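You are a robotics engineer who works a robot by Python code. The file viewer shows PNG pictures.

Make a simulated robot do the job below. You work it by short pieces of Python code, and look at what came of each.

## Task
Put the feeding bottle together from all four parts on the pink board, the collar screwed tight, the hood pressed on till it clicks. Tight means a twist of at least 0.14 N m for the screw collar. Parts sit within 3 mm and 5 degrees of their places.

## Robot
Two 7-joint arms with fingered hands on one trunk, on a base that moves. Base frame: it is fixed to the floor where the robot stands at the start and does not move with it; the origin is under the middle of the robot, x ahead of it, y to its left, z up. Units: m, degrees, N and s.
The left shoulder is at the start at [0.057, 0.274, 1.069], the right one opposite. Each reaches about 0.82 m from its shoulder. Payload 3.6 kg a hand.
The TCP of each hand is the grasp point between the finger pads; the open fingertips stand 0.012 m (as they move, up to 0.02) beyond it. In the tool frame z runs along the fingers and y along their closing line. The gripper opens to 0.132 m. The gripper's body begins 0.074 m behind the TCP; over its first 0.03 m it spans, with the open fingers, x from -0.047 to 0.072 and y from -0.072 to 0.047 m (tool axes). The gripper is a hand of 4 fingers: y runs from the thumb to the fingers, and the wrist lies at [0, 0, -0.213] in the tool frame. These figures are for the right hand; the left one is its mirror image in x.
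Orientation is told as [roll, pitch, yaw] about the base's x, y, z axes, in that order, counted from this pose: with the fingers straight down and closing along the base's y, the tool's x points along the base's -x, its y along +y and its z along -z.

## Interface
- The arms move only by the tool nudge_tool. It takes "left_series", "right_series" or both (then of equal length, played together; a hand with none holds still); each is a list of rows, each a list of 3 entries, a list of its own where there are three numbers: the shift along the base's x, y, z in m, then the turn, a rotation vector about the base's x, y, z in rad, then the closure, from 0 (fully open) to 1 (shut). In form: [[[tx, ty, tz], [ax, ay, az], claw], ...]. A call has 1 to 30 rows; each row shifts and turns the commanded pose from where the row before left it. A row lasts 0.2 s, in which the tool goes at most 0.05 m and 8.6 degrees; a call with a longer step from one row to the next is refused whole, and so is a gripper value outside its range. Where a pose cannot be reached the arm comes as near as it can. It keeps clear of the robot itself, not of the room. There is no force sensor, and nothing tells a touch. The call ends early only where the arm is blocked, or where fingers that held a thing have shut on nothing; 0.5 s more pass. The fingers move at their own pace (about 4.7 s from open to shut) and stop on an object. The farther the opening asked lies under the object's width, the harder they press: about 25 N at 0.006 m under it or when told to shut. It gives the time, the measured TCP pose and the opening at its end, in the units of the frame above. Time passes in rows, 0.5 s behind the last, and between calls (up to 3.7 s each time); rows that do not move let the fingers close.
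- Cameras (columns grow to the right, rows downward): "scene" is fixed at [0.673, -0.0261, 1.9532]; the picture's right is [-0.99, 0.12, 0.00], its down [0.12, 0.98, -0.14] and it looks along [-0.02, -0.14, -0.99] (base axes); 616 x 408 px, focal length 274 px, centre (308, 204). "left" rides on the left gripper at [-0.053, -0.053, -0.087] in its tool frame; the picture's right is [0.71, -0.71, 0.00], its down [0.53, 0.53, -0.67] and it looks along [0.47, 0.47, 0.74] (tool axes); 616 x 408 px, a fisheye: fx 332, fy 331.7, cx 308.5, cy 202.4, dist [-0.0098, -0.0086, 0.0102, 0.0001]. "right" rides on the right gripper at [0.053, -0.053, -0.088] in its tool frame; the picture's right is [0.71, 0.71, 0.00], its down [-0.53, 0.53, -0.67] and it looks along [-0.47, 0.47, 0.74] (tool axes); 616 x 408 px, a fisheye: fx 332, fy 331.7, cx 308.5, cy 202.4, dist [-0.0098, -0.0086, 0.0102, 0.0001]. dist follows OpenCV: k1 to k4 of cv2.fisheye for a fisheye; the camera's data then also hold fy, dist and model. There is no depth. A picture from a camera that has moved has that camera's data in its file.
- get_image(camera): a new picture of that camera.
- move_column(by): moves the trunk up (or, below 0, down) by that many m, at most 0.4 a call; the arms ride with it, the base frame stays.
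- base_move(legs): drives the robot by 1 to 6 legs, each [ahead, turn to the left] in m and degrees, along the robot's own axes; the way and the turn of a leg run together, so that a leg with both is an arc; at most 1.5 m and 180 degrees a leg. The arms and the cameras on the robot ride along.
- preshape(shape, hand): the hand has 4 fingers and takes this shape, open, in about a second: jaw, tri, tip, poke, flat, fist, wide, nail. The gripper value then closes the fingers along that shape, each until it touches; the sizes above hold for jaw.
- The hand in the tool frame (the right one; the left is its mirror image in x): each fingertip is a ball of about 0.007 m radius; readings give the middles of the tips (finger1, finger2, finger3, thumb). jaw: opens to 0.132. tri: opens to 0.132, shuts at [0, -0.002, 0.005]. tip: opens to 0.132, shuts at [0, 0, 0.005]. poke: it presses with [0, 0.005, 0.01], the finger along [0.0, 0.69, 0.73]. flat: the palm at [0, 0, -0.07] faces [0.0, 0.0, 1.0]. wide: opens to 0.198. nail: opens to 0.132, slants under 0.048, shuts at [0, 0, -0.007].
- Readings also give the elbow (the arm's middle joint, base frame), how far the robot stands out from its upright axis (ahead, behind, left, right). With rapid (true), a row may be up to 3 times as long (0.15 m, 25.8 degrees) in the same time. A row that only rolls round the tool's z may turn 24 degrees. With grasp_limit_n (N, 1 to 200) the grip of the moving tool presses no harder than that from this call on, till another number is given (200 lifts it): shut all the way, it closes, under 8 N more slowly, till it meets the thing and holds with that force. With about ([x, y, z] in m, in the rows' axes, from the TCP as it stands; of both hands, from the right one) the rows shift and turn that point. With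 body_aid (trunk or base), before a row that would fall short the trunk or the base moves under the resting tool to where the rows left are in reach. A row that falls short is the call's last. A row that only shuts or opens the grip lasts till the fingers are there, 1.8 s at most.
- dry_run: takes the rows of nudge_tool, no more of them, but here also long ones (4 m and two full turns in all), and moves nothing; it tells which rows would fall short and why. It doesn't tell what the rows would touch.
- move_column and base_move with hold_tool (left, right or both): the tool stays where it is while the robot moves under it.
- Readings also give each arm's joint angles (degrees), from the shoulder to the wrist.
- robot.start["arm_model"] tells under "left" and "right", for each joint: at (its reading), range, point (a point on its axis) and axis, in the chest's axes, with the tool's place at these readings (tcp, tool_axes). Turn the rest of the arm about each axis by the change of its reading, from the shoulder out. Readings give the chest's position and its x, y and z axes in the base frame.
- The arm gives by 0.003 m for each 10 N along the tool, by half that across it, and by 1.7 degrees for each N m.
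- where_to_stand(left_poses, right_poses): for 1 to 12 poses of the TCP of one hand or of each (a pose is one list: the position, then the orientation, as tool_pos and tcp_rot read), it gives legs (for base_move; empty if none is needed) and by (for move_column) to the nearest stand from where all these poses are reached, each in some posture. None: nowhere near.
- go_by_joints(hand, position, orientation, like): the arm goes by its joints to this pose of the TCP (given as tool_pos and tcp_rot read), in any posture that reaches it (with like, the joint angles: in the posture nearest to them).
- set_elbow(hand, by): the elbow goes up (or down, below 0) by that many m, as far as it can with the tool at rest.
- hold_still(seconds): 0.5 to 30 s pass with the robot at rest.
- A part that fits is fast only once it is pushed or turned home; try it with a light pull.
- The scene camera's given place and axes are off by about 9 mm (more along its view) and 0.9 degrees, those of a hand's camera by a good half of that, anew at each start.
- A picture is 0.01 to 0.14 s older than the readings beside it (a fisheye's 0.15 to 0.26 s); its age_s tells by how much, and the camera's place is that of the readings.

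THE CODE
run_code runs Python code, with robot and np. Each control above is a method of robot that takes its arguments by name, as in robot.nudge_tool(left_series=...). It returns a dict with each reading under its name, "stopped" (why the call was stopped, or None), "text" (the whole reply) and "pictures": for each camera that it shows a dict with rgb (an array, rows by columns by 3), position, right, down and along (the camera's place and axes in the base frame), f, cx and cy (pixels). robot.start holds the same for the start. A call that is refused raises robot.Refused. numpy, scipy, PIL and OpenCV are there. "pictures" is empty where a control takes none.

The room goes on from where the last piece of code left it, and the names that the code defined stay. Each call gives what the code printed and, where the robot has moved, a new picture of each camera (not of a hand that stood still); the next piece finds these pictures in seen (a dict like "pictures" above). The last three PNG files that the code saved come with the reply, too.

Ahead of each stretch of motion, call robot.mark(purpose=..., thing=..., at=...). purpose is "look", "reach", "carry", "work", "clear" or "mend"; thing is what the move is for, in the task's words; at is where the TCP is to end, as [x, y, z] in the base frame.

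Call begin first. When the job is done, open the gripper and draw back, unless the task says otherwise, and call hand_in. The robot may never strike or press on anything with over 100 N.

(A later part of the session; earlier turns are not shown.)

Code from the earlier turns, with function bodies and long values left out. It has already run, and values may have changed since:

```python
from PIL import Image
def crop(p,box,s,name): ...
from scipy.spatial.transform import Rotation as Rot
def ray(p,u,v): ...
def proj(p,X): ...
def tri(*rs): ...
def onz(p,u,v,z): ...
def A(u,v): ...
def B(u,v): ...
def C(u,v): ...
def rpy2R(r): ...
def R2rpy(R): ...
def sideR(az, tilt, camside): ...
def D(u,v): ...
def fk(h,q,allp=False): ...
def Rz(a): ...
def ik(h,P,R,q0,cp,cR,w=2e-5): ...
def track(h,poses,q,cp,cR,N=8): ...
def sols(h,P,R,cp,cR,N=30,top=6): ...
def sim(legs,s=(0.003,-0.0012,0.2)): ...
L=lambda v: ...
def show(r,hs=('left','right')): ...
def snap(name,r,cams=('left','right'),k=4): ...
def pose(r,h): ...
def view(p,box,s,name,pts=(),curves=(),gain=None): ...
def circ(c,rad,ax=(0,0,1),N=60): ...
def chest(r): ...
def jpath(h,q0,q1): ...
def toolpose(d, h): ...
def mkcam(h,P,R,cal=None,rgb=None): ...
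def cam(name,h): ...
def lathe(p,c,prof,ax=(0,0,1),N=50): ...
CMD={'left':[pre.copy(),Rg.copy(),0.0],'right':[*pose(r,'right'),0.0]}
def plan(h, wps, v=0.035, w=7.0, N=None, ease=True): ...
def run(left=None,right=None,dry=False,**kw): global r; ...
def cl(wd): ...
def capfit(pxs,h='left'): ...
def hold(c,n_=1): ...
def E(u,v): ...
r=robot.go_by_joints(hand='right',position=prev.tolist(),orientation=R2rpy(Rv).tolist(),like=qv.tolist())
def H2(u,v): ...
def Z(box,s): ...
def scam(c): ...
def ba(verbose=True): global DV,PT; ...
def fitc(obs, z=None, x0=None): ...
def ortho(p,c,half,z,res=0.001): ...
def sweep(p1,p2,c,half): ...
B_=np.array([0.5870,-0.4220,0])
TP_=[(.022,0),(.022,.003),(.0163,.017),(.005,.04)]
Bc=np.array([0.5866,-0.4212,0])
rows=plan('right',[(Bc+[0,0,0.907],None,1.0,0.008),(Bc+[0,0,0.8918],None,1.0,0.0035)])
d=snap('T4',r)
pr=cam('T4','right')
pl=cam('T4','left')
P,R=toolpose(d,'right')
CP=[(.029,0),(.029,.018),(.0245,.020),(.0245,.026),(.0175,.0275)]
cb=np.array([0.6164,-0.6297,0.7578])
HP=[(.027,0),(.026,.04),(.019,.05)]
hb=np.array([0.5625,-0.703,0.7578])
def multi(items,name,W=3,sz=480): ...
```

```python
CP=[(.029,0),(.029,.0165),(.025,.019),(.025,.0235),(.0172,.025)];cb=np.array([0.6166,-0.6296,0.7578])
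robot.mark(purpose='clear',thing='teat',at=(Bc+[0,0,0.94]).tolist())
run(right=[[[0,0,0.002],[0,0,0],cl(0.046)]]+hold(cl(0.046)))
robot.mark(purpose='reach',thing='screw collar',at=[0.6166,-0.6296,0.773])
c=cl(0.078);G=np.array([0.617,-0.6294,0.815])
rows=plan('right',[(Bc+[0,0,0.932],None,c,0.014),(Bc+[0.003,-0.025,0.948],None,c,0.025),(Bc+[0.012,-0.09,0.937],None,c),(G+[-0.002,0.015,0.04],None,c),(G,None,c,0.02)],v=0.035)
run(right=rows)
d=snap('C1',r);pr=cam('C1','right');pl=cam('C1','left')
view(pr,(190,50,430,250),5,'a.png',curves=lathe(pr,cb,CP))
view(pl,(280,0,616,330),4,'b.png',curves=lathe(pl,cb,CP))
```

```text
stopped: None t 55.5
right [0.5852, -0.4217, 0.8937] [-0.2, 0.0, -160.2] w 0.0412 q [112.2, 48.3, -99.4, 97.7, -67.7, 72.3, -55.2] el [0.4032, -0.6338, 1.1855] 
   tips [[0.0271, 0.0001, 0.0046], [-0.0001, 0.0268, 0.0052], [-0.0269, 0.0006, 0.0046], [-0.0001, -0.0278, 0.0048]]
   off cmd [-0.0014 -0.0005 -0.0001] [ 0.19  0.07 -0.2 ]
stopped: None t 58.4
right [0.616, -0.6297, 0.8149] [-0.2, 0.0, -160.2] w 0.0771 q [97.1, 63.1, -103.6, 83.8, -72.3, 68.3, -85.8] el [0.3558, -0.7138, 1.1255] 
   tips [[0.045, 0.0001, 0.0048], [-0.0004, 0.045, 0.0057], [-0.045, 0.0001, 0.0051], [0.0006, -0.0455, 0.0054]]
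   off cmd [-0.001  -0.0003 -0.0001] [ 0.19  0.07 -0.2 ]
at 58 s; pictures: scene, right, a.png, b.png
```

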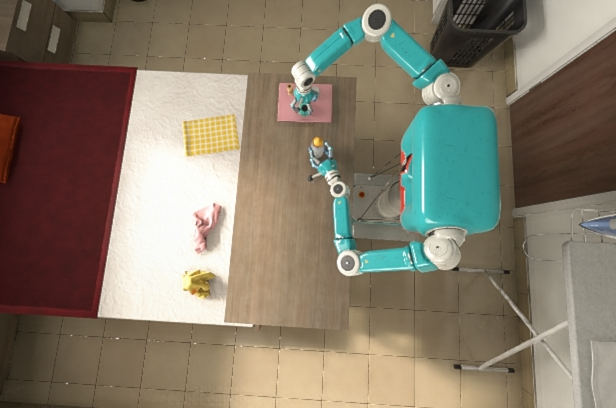

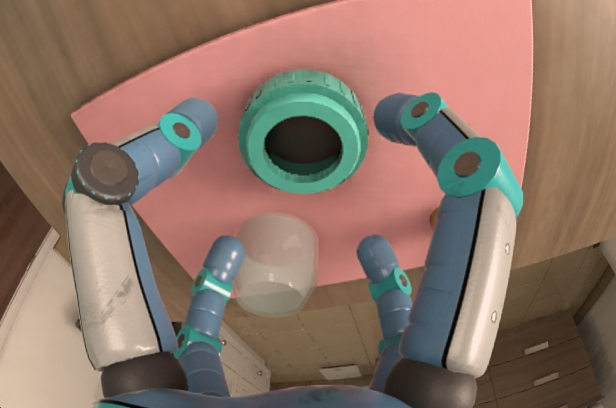

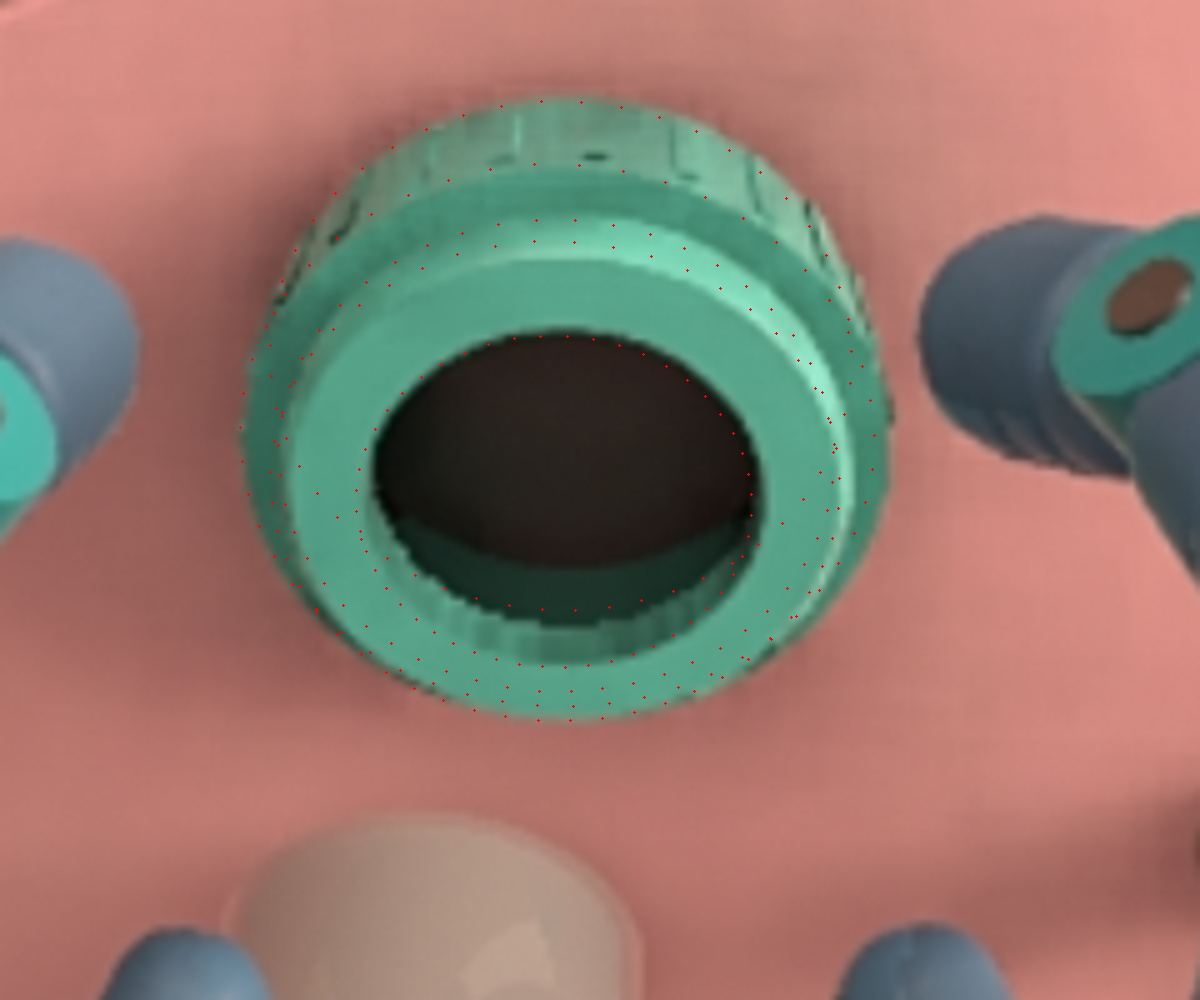

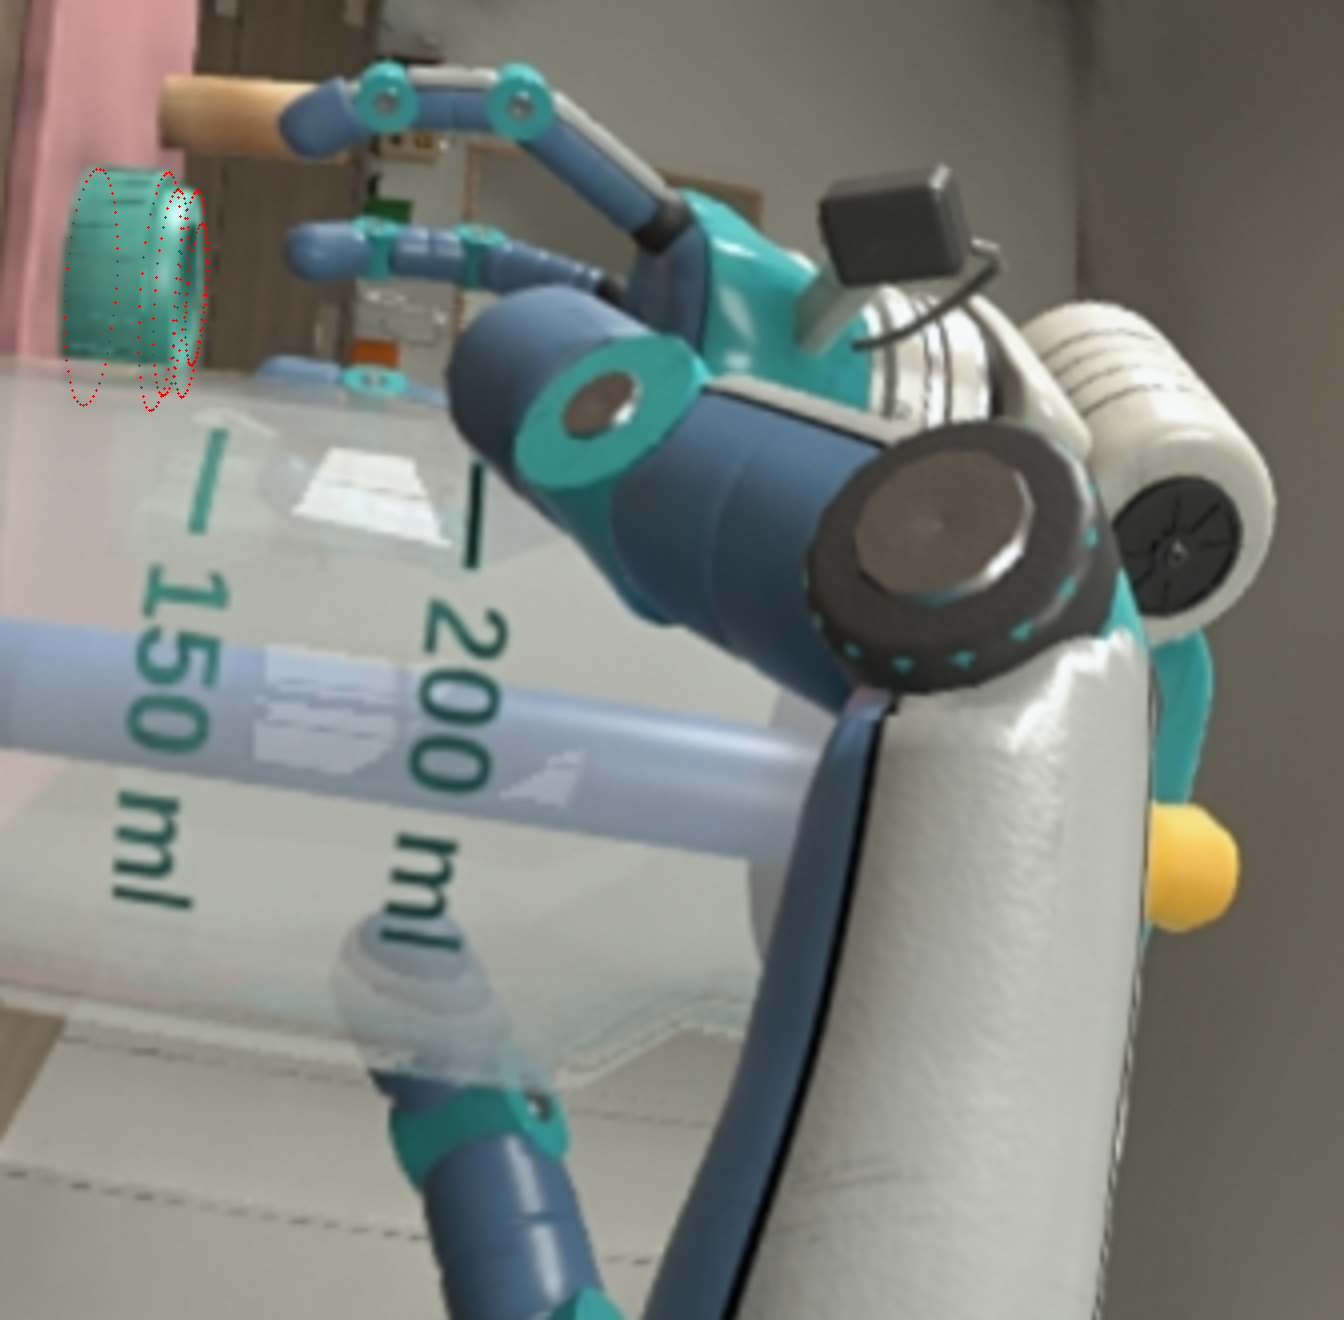

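```python
rows=plan('right',[([0.6176,-0.6293,0.783],None,cl(0.072),0.011),([0.6176,-0.6293,0.7730],None,cl(0.068),0.005)])+hold(1.0)
run(right=rows,grasp_limit_n=12)
d=snap('C2',r);pr=cam('C2','right');pl=cam('C2','left')
P,R=toolpose(d,'right');print(P)
view(pr,(170,70,430,280),5,'a.png',curves=lathe(pr,P-[0,0,0.0145],CP))
view(pl,(280,10,400,110),10,'b.png',curves=lathe(pl,cb,CP))
```

```text
stopped: None t 61.2
right [0.6178, -0.6289, 0.7715] [-0.2, 0.0, -160.2] w 0.0523 q [92.7, 60.8, -104.0, 82.2, -74.4, 64.3, -85.5] el [0.3668, -0.712, 1.1062] 
   tips [[0.0322, 0.0002, 0.0048], [0.0005, 0.0335, 0.005], [-0.0319, 0.0001, 0.0047], [0.0003, -0.0318, 0.0047]]
   off cmd [ 0.0002  0.0004 -0.0015] [ 0.19  0.07 -0.2 ]
[ 0.6167 -0.6292  0.7724]
at 61 s; pictures: scene, right, a.png, b.png
```

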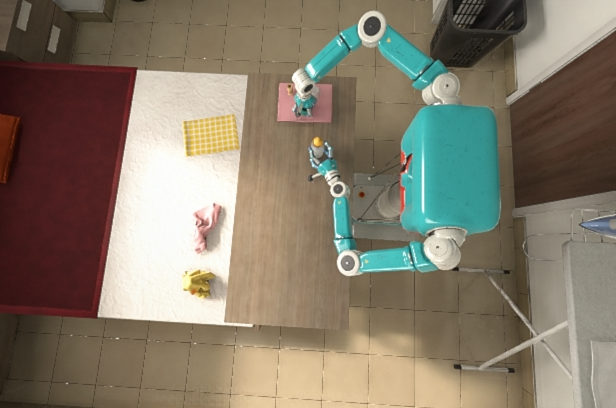

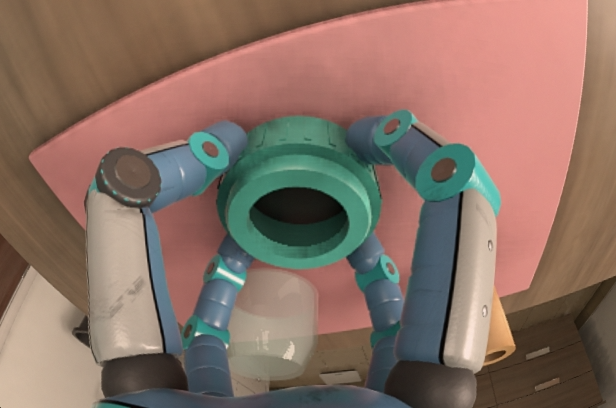

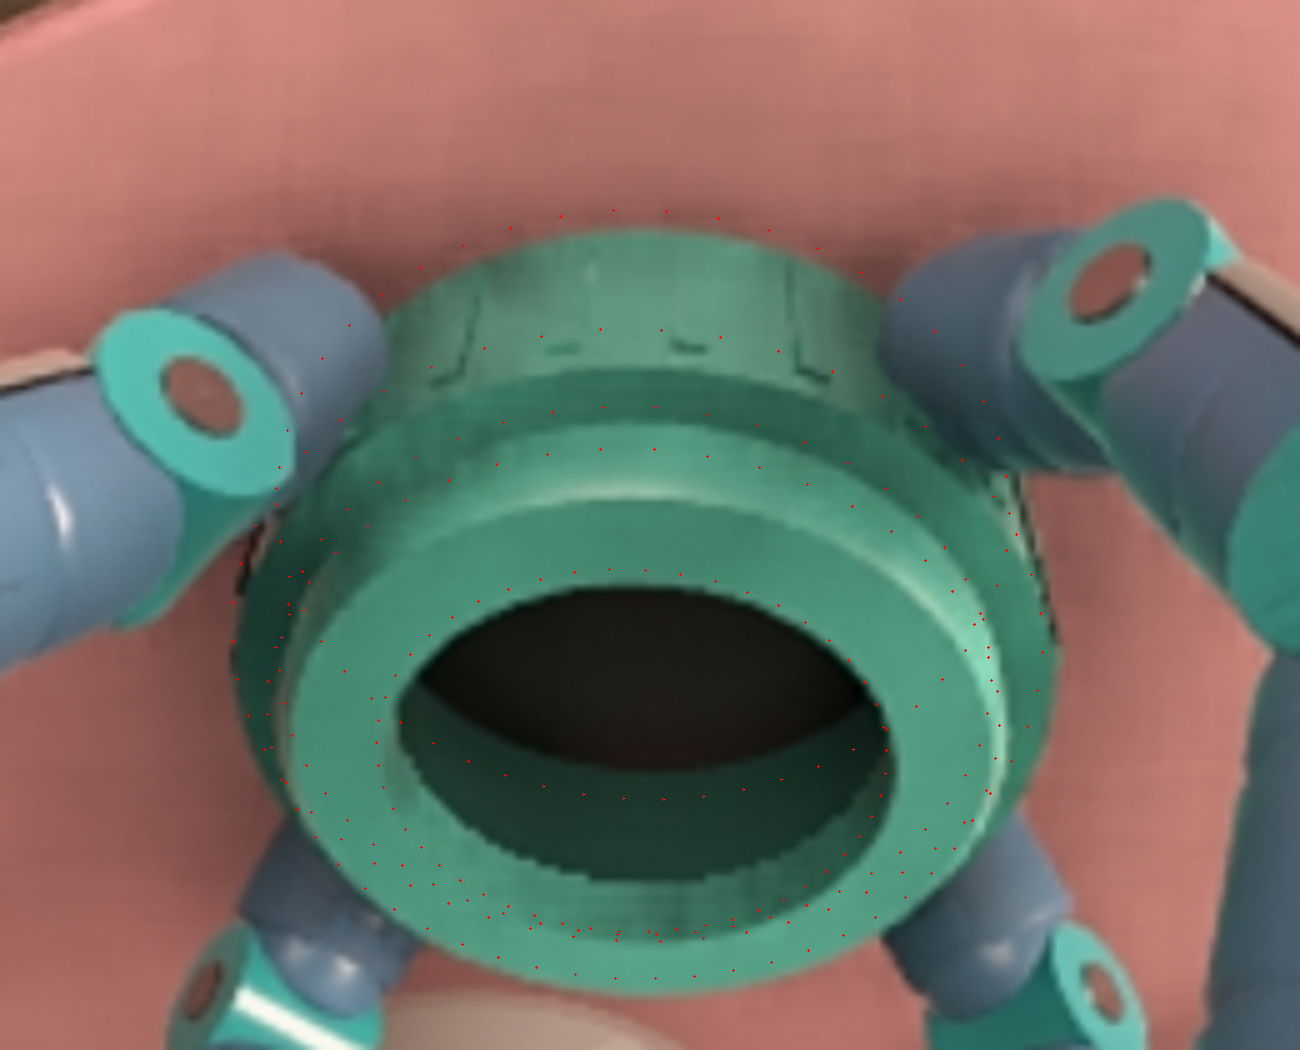

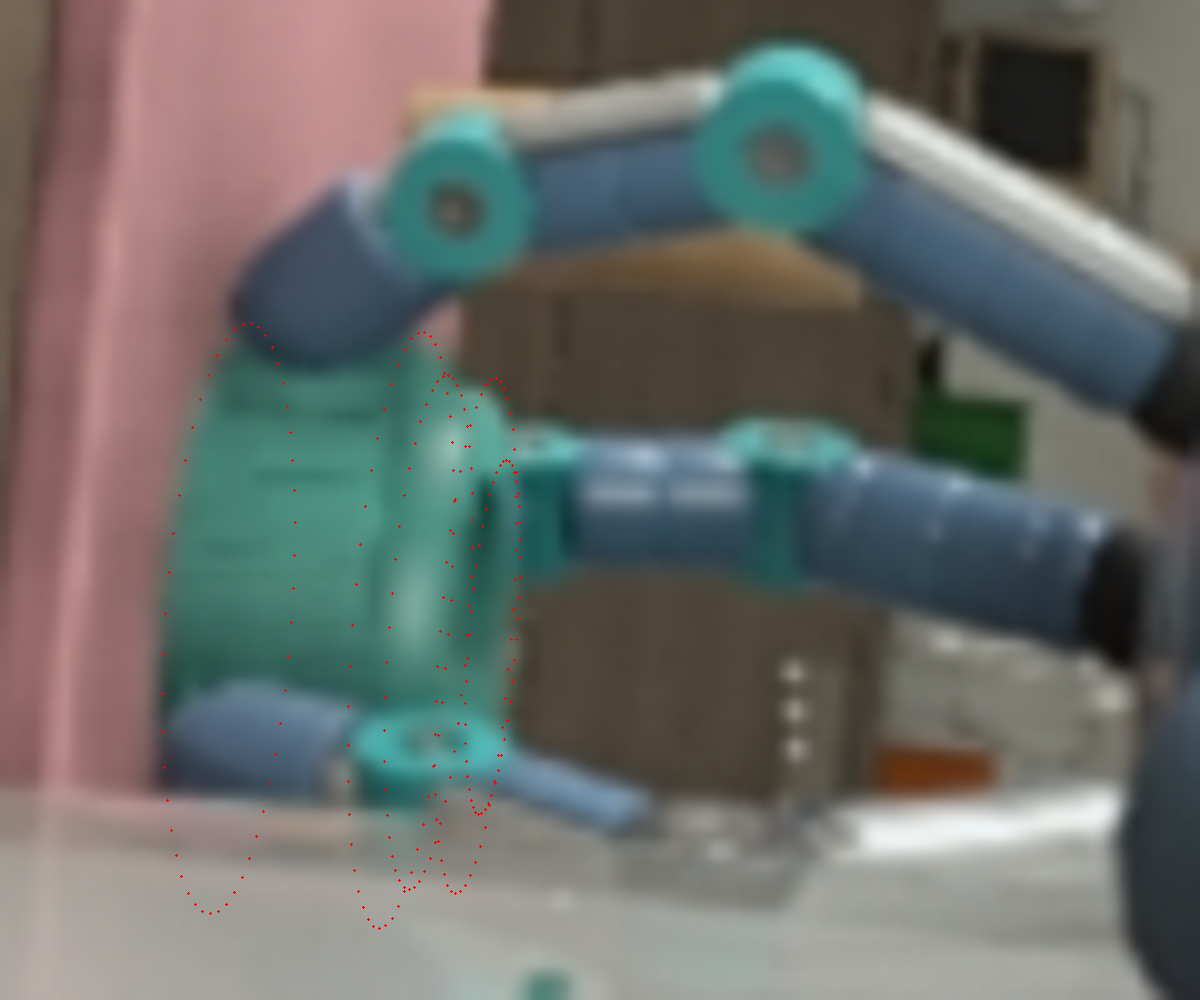

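```python
Bc=np.array([0.5866,-0.4216,0])
Y=lambda a:rpy2R([0,0,a])
P=CMD['right'][0]
rows=plan('right',[(P+[0,0,0.03],None,1.0,0.015),(P+[-0.002,0.03,0.09],Y(222),1.0),(Bc+[0.008,-0.06,0.948],Y(282),1.0),(Bc+[0,0,0.945],Y(305),1.0,0.022)],v=0.035,w=7.5)
g=robot.dry_run(right_series=rows);print(len(rows),g['text'])
if 'every row is in reach' in g:
    robot.mark(purpose='carry',thing='screw collar',at=(Bc+[0,0,0.88]).tolist())
    run(right=rows)
    d=snap('C3',r);pr=cam('C3','right');pl=cam('C3','left');P,R=toolpose(d,'right');print(P)
    tb=np.array([0.586,-0.4218,0.878])
    view(pr,(170,30,430,280),4,'a.png',curves=lathe(pr,tb,TP_))
    view(pl,(400,60,616,330),4,'b.png',curves=lathe(pl,tb,TP_[3:])+lathe(pl,P-[0,0,0.0145],CP[:1]))
```

```text
17 every row is in reach
right fingertips at the last pose, as now bent (base frame): [[0.567, -0.395, 0.94], [0.613, -0.403, 0.94], [0.604, -0.448, 0.94], [0.56, -0.44, 0.94]]
stopped: None t 65.1
right [0.5863, -0.4209, 0.9443] [-0.3, 0.0, -55.3] w 0.0523 q [109.0, 49.8, -86.5, 95.5, -69.5, 84.6, -159.1] el [0.3989, -0.6444, 1.1776] 
   tips [[0.0322, 0.0002, 0.0048], [0.0005, 0.0335, 0.005], [-0.0319, 0.0001, 0.0047], [0.0003, -0.0318, 0.0047]]
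   off cmd [-0.0003  0.0007 -0.0007] [-0.17  0.25 -0.3 ]
[ 0.5854 -0.4211  0.9441]
at 65 s; pictures: scene, right, a.png, b.png
```

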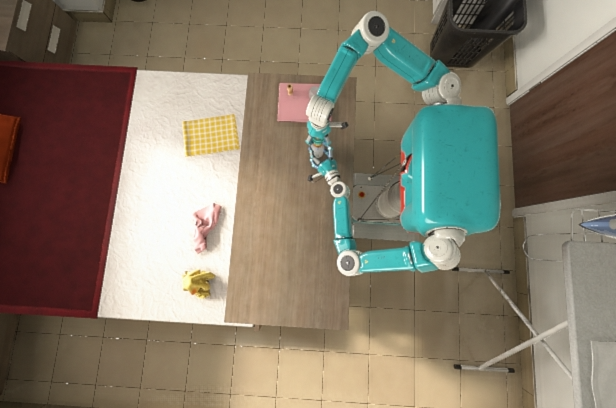

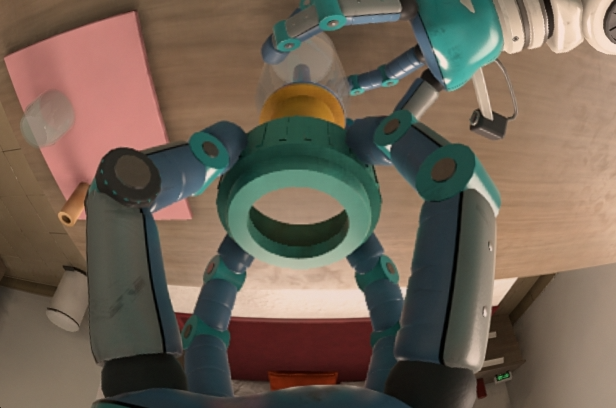

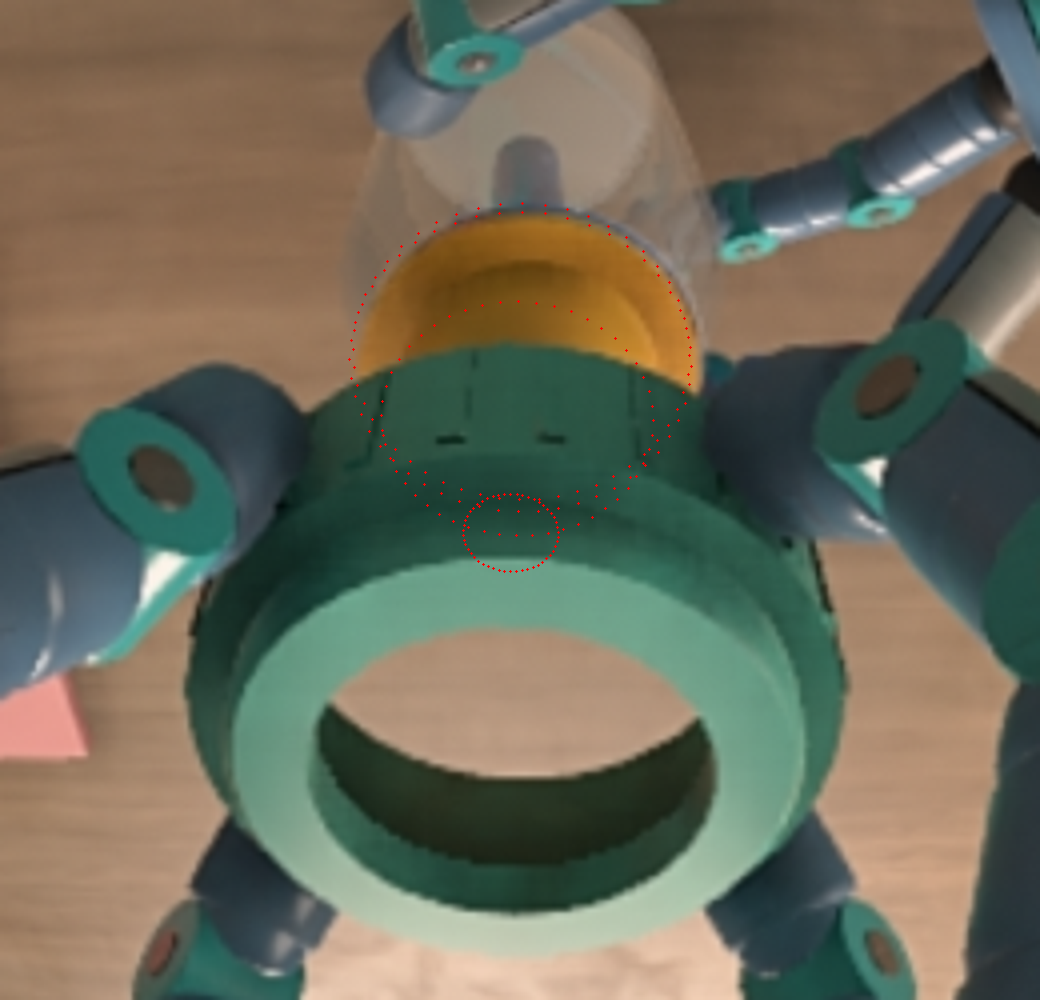

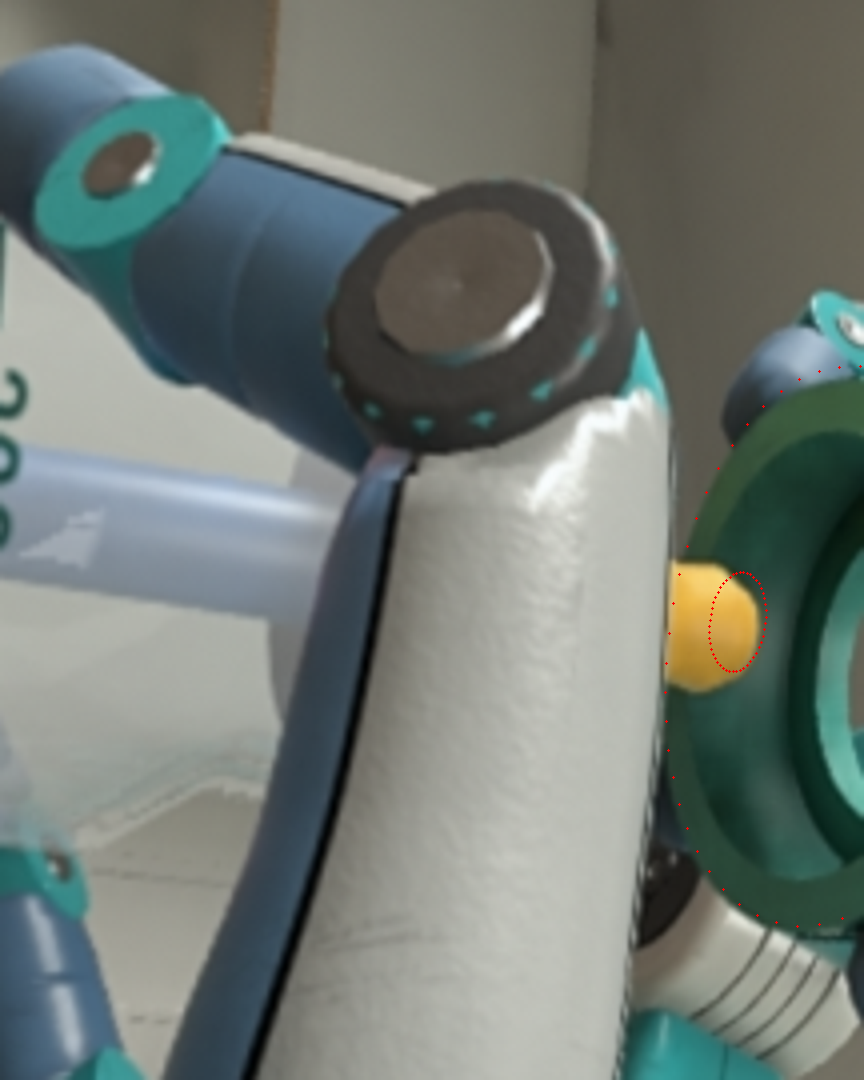

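```python
Bc=np.array([0.5870,-0.4214,0])
rows=plan('right',[(Bc+[0,0,0.905],None,1.0,0.01),(Bc+[0,0,0.892],None,1.0,0.004)])
run(right=rows)
d=snap('C4',r);pr=cam('C4','right');pl=cam('C4','left');P,R=toolpose(d,'right');print(P);show(r,['left'])
view(pr,(170,30,430,300),4,'a.png')
view(pl,(400,60,616,330),4,'b.png')
```

```text
stopped: None t 67.2
right [0.5868, -0.4229, 0.892] [-0.4, 0.0, -54.9] w 0.0523 q [105.2, 48.6, -89.7, 97.4, -73.5, 79.0, -158.2] el [0.4083, -0.6412, 1.1564] 
   tips [[0.0322, 0.0002, 0.0048], [0.0005, 0.0335, 0.005], [-0.0319, 0.0001, 0.0047], [0.0003, -0.0318, 0.0047]]
   off cmd [-0.0002 -0.0015  0.    ] [-0.23  0.33  0.1 ]
[ 0.5859 -0.4229  0.8925]
stopped: None t 67.2
left [0.5839, -0.413, 0.8063] [-73.5, 43.9, 29.3] w 0.0751 q [59.0, 25.2, -74.7, 99.4, -11.0, -23.6, -63.1] el [0.5172, 0.0709, 0.887] 
   tips [[-0.0429, 0.0002, 0.0052], [-0.0004, 0.0419, 0.0047], [0.0429, -0.0001, 0.0044], [-0.0004, -0.0466, 0.0051]]
at 67 s; pictures: scene, right, a.png, b.png
```

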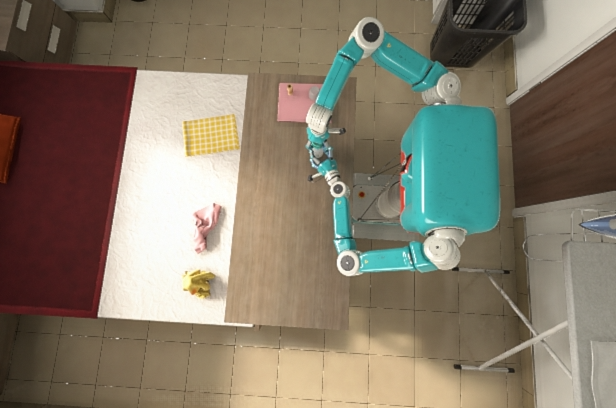

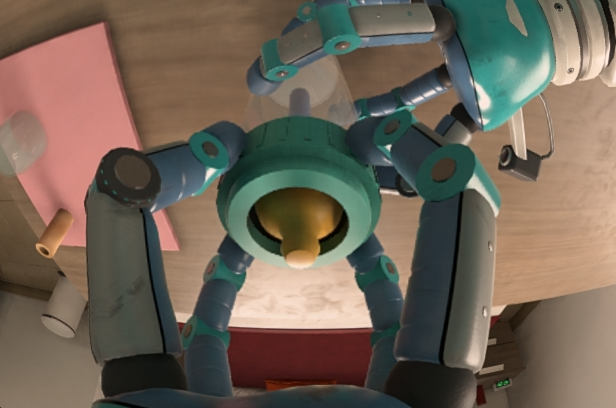

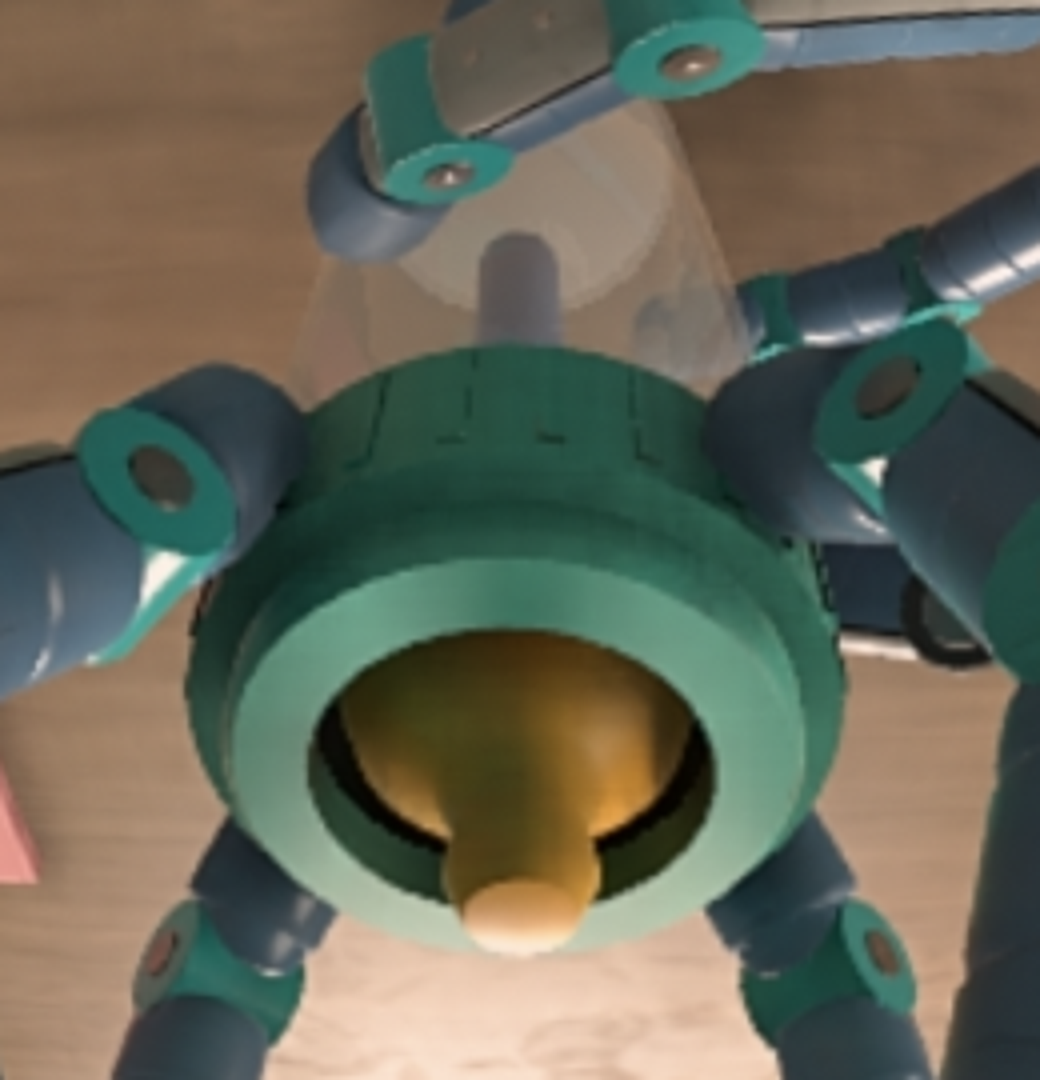

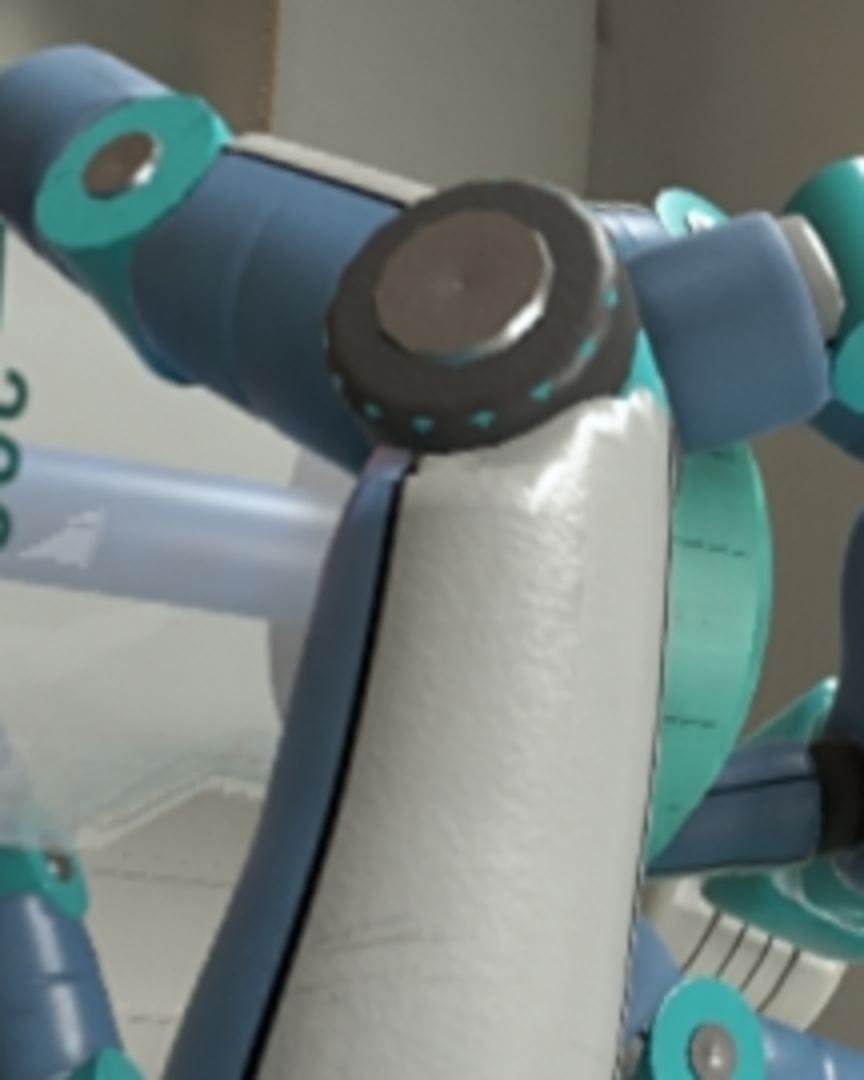

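```python
Bc=np.array([0.5870,-0.4208,0])
rows=plan('right',[(Bc+[0,0,0.8805],None,1.0,0.003)])
run(right=rows)
def look(nm):
    global d,pr,pl,P,R
    d=snap(nm,r);pr=cam(nm,'right');pl=cam(nm,'left');P,R=toolpose(d,'right');print('R mean',P,P-CMD['right'][0],np.degrees(Rot.from_matrix(R@CMD['right'][1].T).as_rotvec()).round(2))
    Pl,Rl=toolpose(d,'left');print('L mean',Pl,Pl-CMD['left'][0],np.degrees(Rot.from_matrix(Rl@CMD['left'][1].T).as_rotvec()).round(2),r['left_fingertips'])
    view(pr,(170,30,430,340),4,'a.png');view(pl,(120,0,616,330),3,'b.png')
look('C5')
```

```text
stopped: None t 68.5
right [0.5873, -0.4219, 0.8833] [-0.3, -0.2, -54.8] w 0.0525 q [104.4, 48.1, -90.1, 97.6, -74.6, 78.3, -157.7] el [0.4109, -0.6443, 1.1491] 
   tips [[0.0322, 0.0002, 0.0048], [0.0005, 0.0335, 0.005], [-0.0319, 0.0001, 0.0047], [0.0003, -0.0318, 0.0047]]
   off cmd [ 0.0003 -0.0011  0.0028] [-0.34  0.13  0.2 ]
R mean [ 0.5867 -0.4218  0.883 ] [-0.0003 -0.001   0.0025] [-0.32  0.09  0.21]
L mean [ 0.5826 -0.4126  0.8066] [-0.0008 -0.0001  0.0001] [-0.08  0.01 -0.2 ] [[-0.0429, 0.0002, 0.0052], [-0.0004, 0.0419, 0.0047], [0.0434, 0.0002, 0.0044], [-0.0004, -0.0466, 0.0051]]
at 68 s; pictures: scene, right, a.png, b.png
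```

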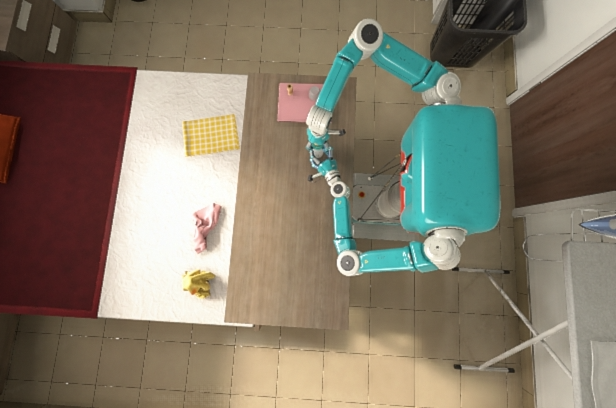

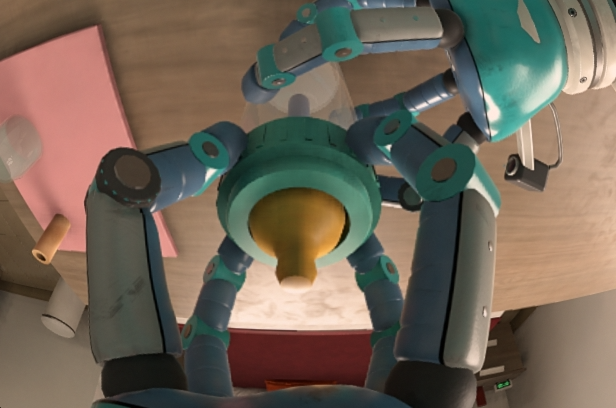

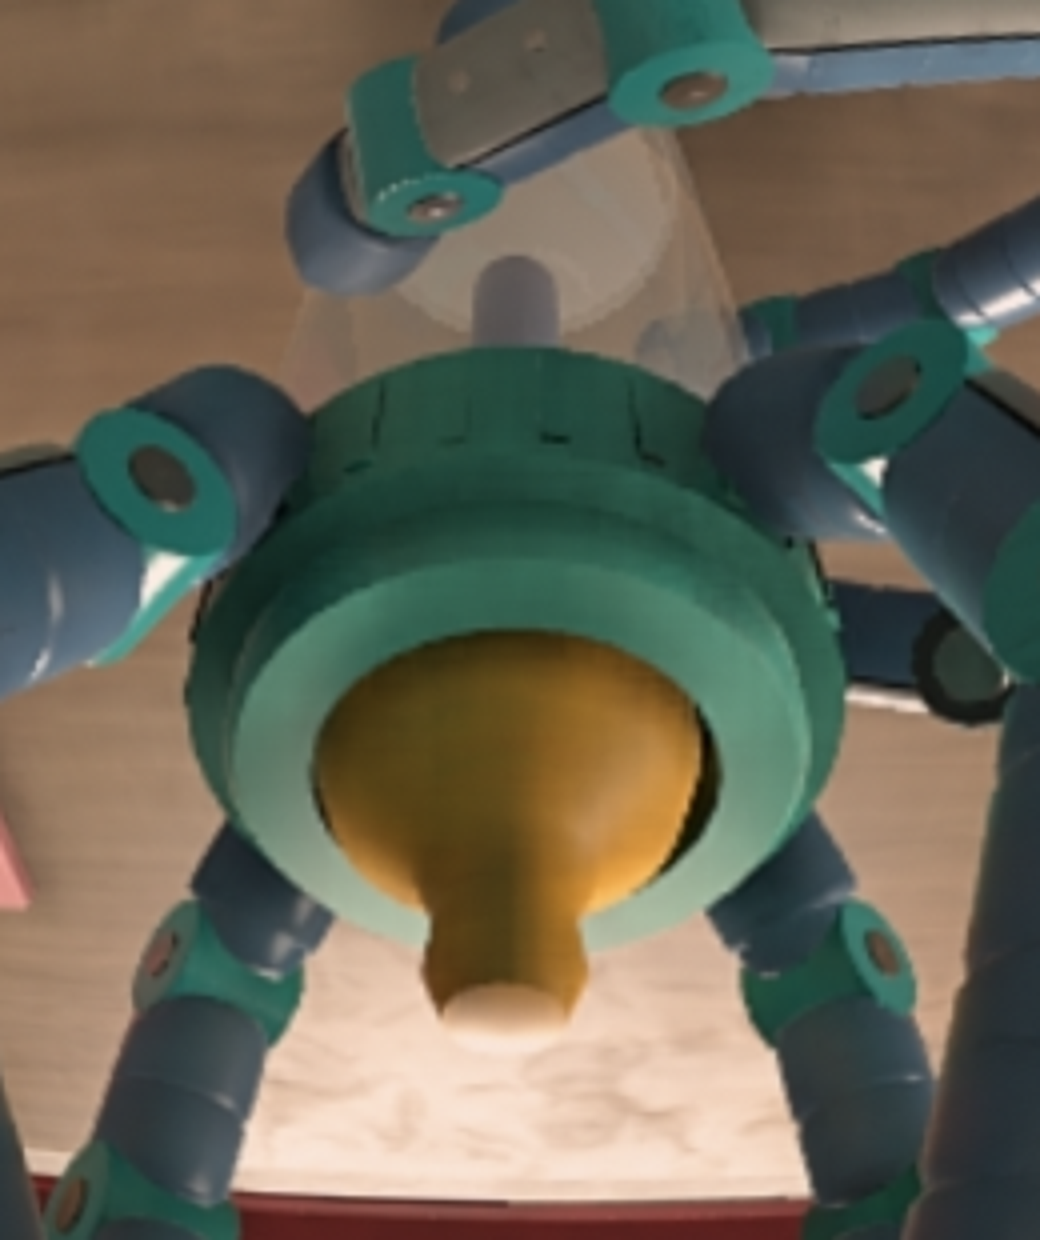

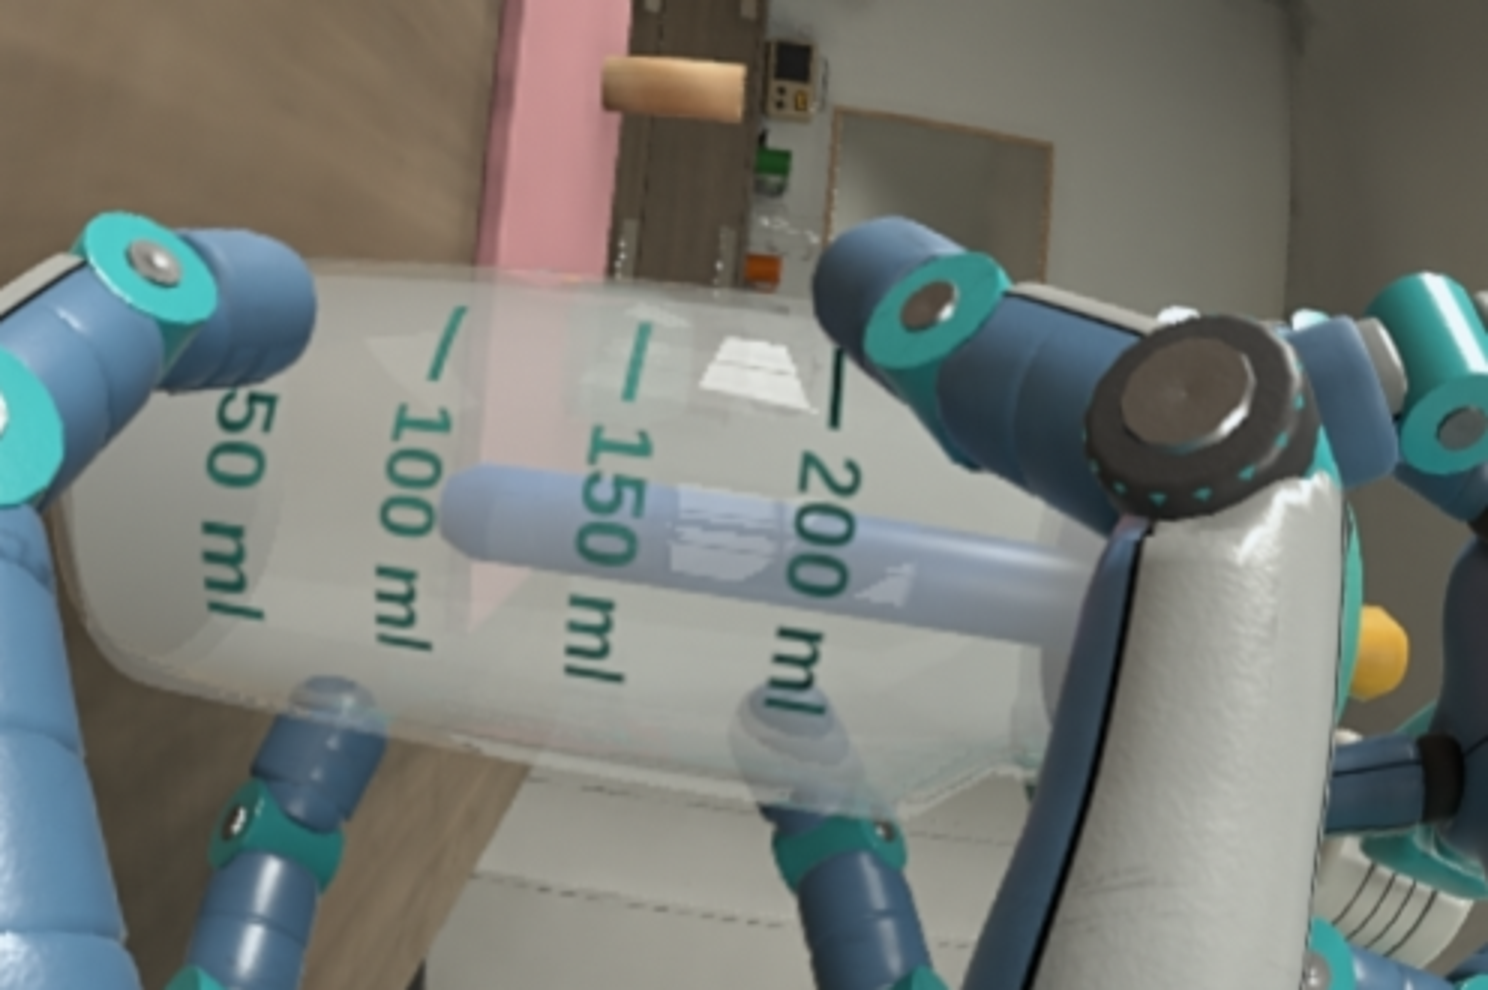

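```python
robot.mark(purpose='work',thing='screw collar',at=(Bc+[0,0,0.877]).tolist())
def roll(deg,dz,c,step=15):
    n_=max(1,int(np.ceil(abs(deg)/step)));wt=np.ones(n_)
    if n_>3:wt=np.r_[.5,np.ones(n_-1),.5]
    wt/=wt.sum();return [[[0,0,dz*w],[0,0,float(np.radians(deg)*w)],c] for w in wt]
run(right=roll(-130,-0.0005,1.0))
look('C6')
```

```text
stopped: None t 71.0
right [0.5869, -0.4199, 0.8823] [0.3, 0.2, 175.2] w 0.053 q [113.8, 47.1, -103.4, 97.9, -67.0, 68.8, -30.7] el [0.4063, -0.6269, 1.1902] 
   tips [[0.0322, 0.0002, 0.0048], [0.0005, 0.0335, 0.005], [-0.0319, 0.0001, 0.0047], [0.0003, -0.0318, 0.0047]]
   off cmd [-0.0001  0.0009  0.0023] [-0.32 -0.17  0.2 ]
R mean [ 0.5862 -0.4207  0.8818] [-0.0008  0.0001  0.0018] [-0.31 -0.09  0.25]
L mean [ 0.583  -0.4125  0.806 ] [-0.0004  0.     -0.0005] [ 0.08  0.01 -0.33] [[-0.0429, 0.0002, 0.0052], [-0.0004, 0.0419, 0.0047], [0.0428, 0.0002, 0.0054], [-0.0004, -0.0466, 0.0051]]
at 71 s; pictures: scene, right, a.png, b.png
```

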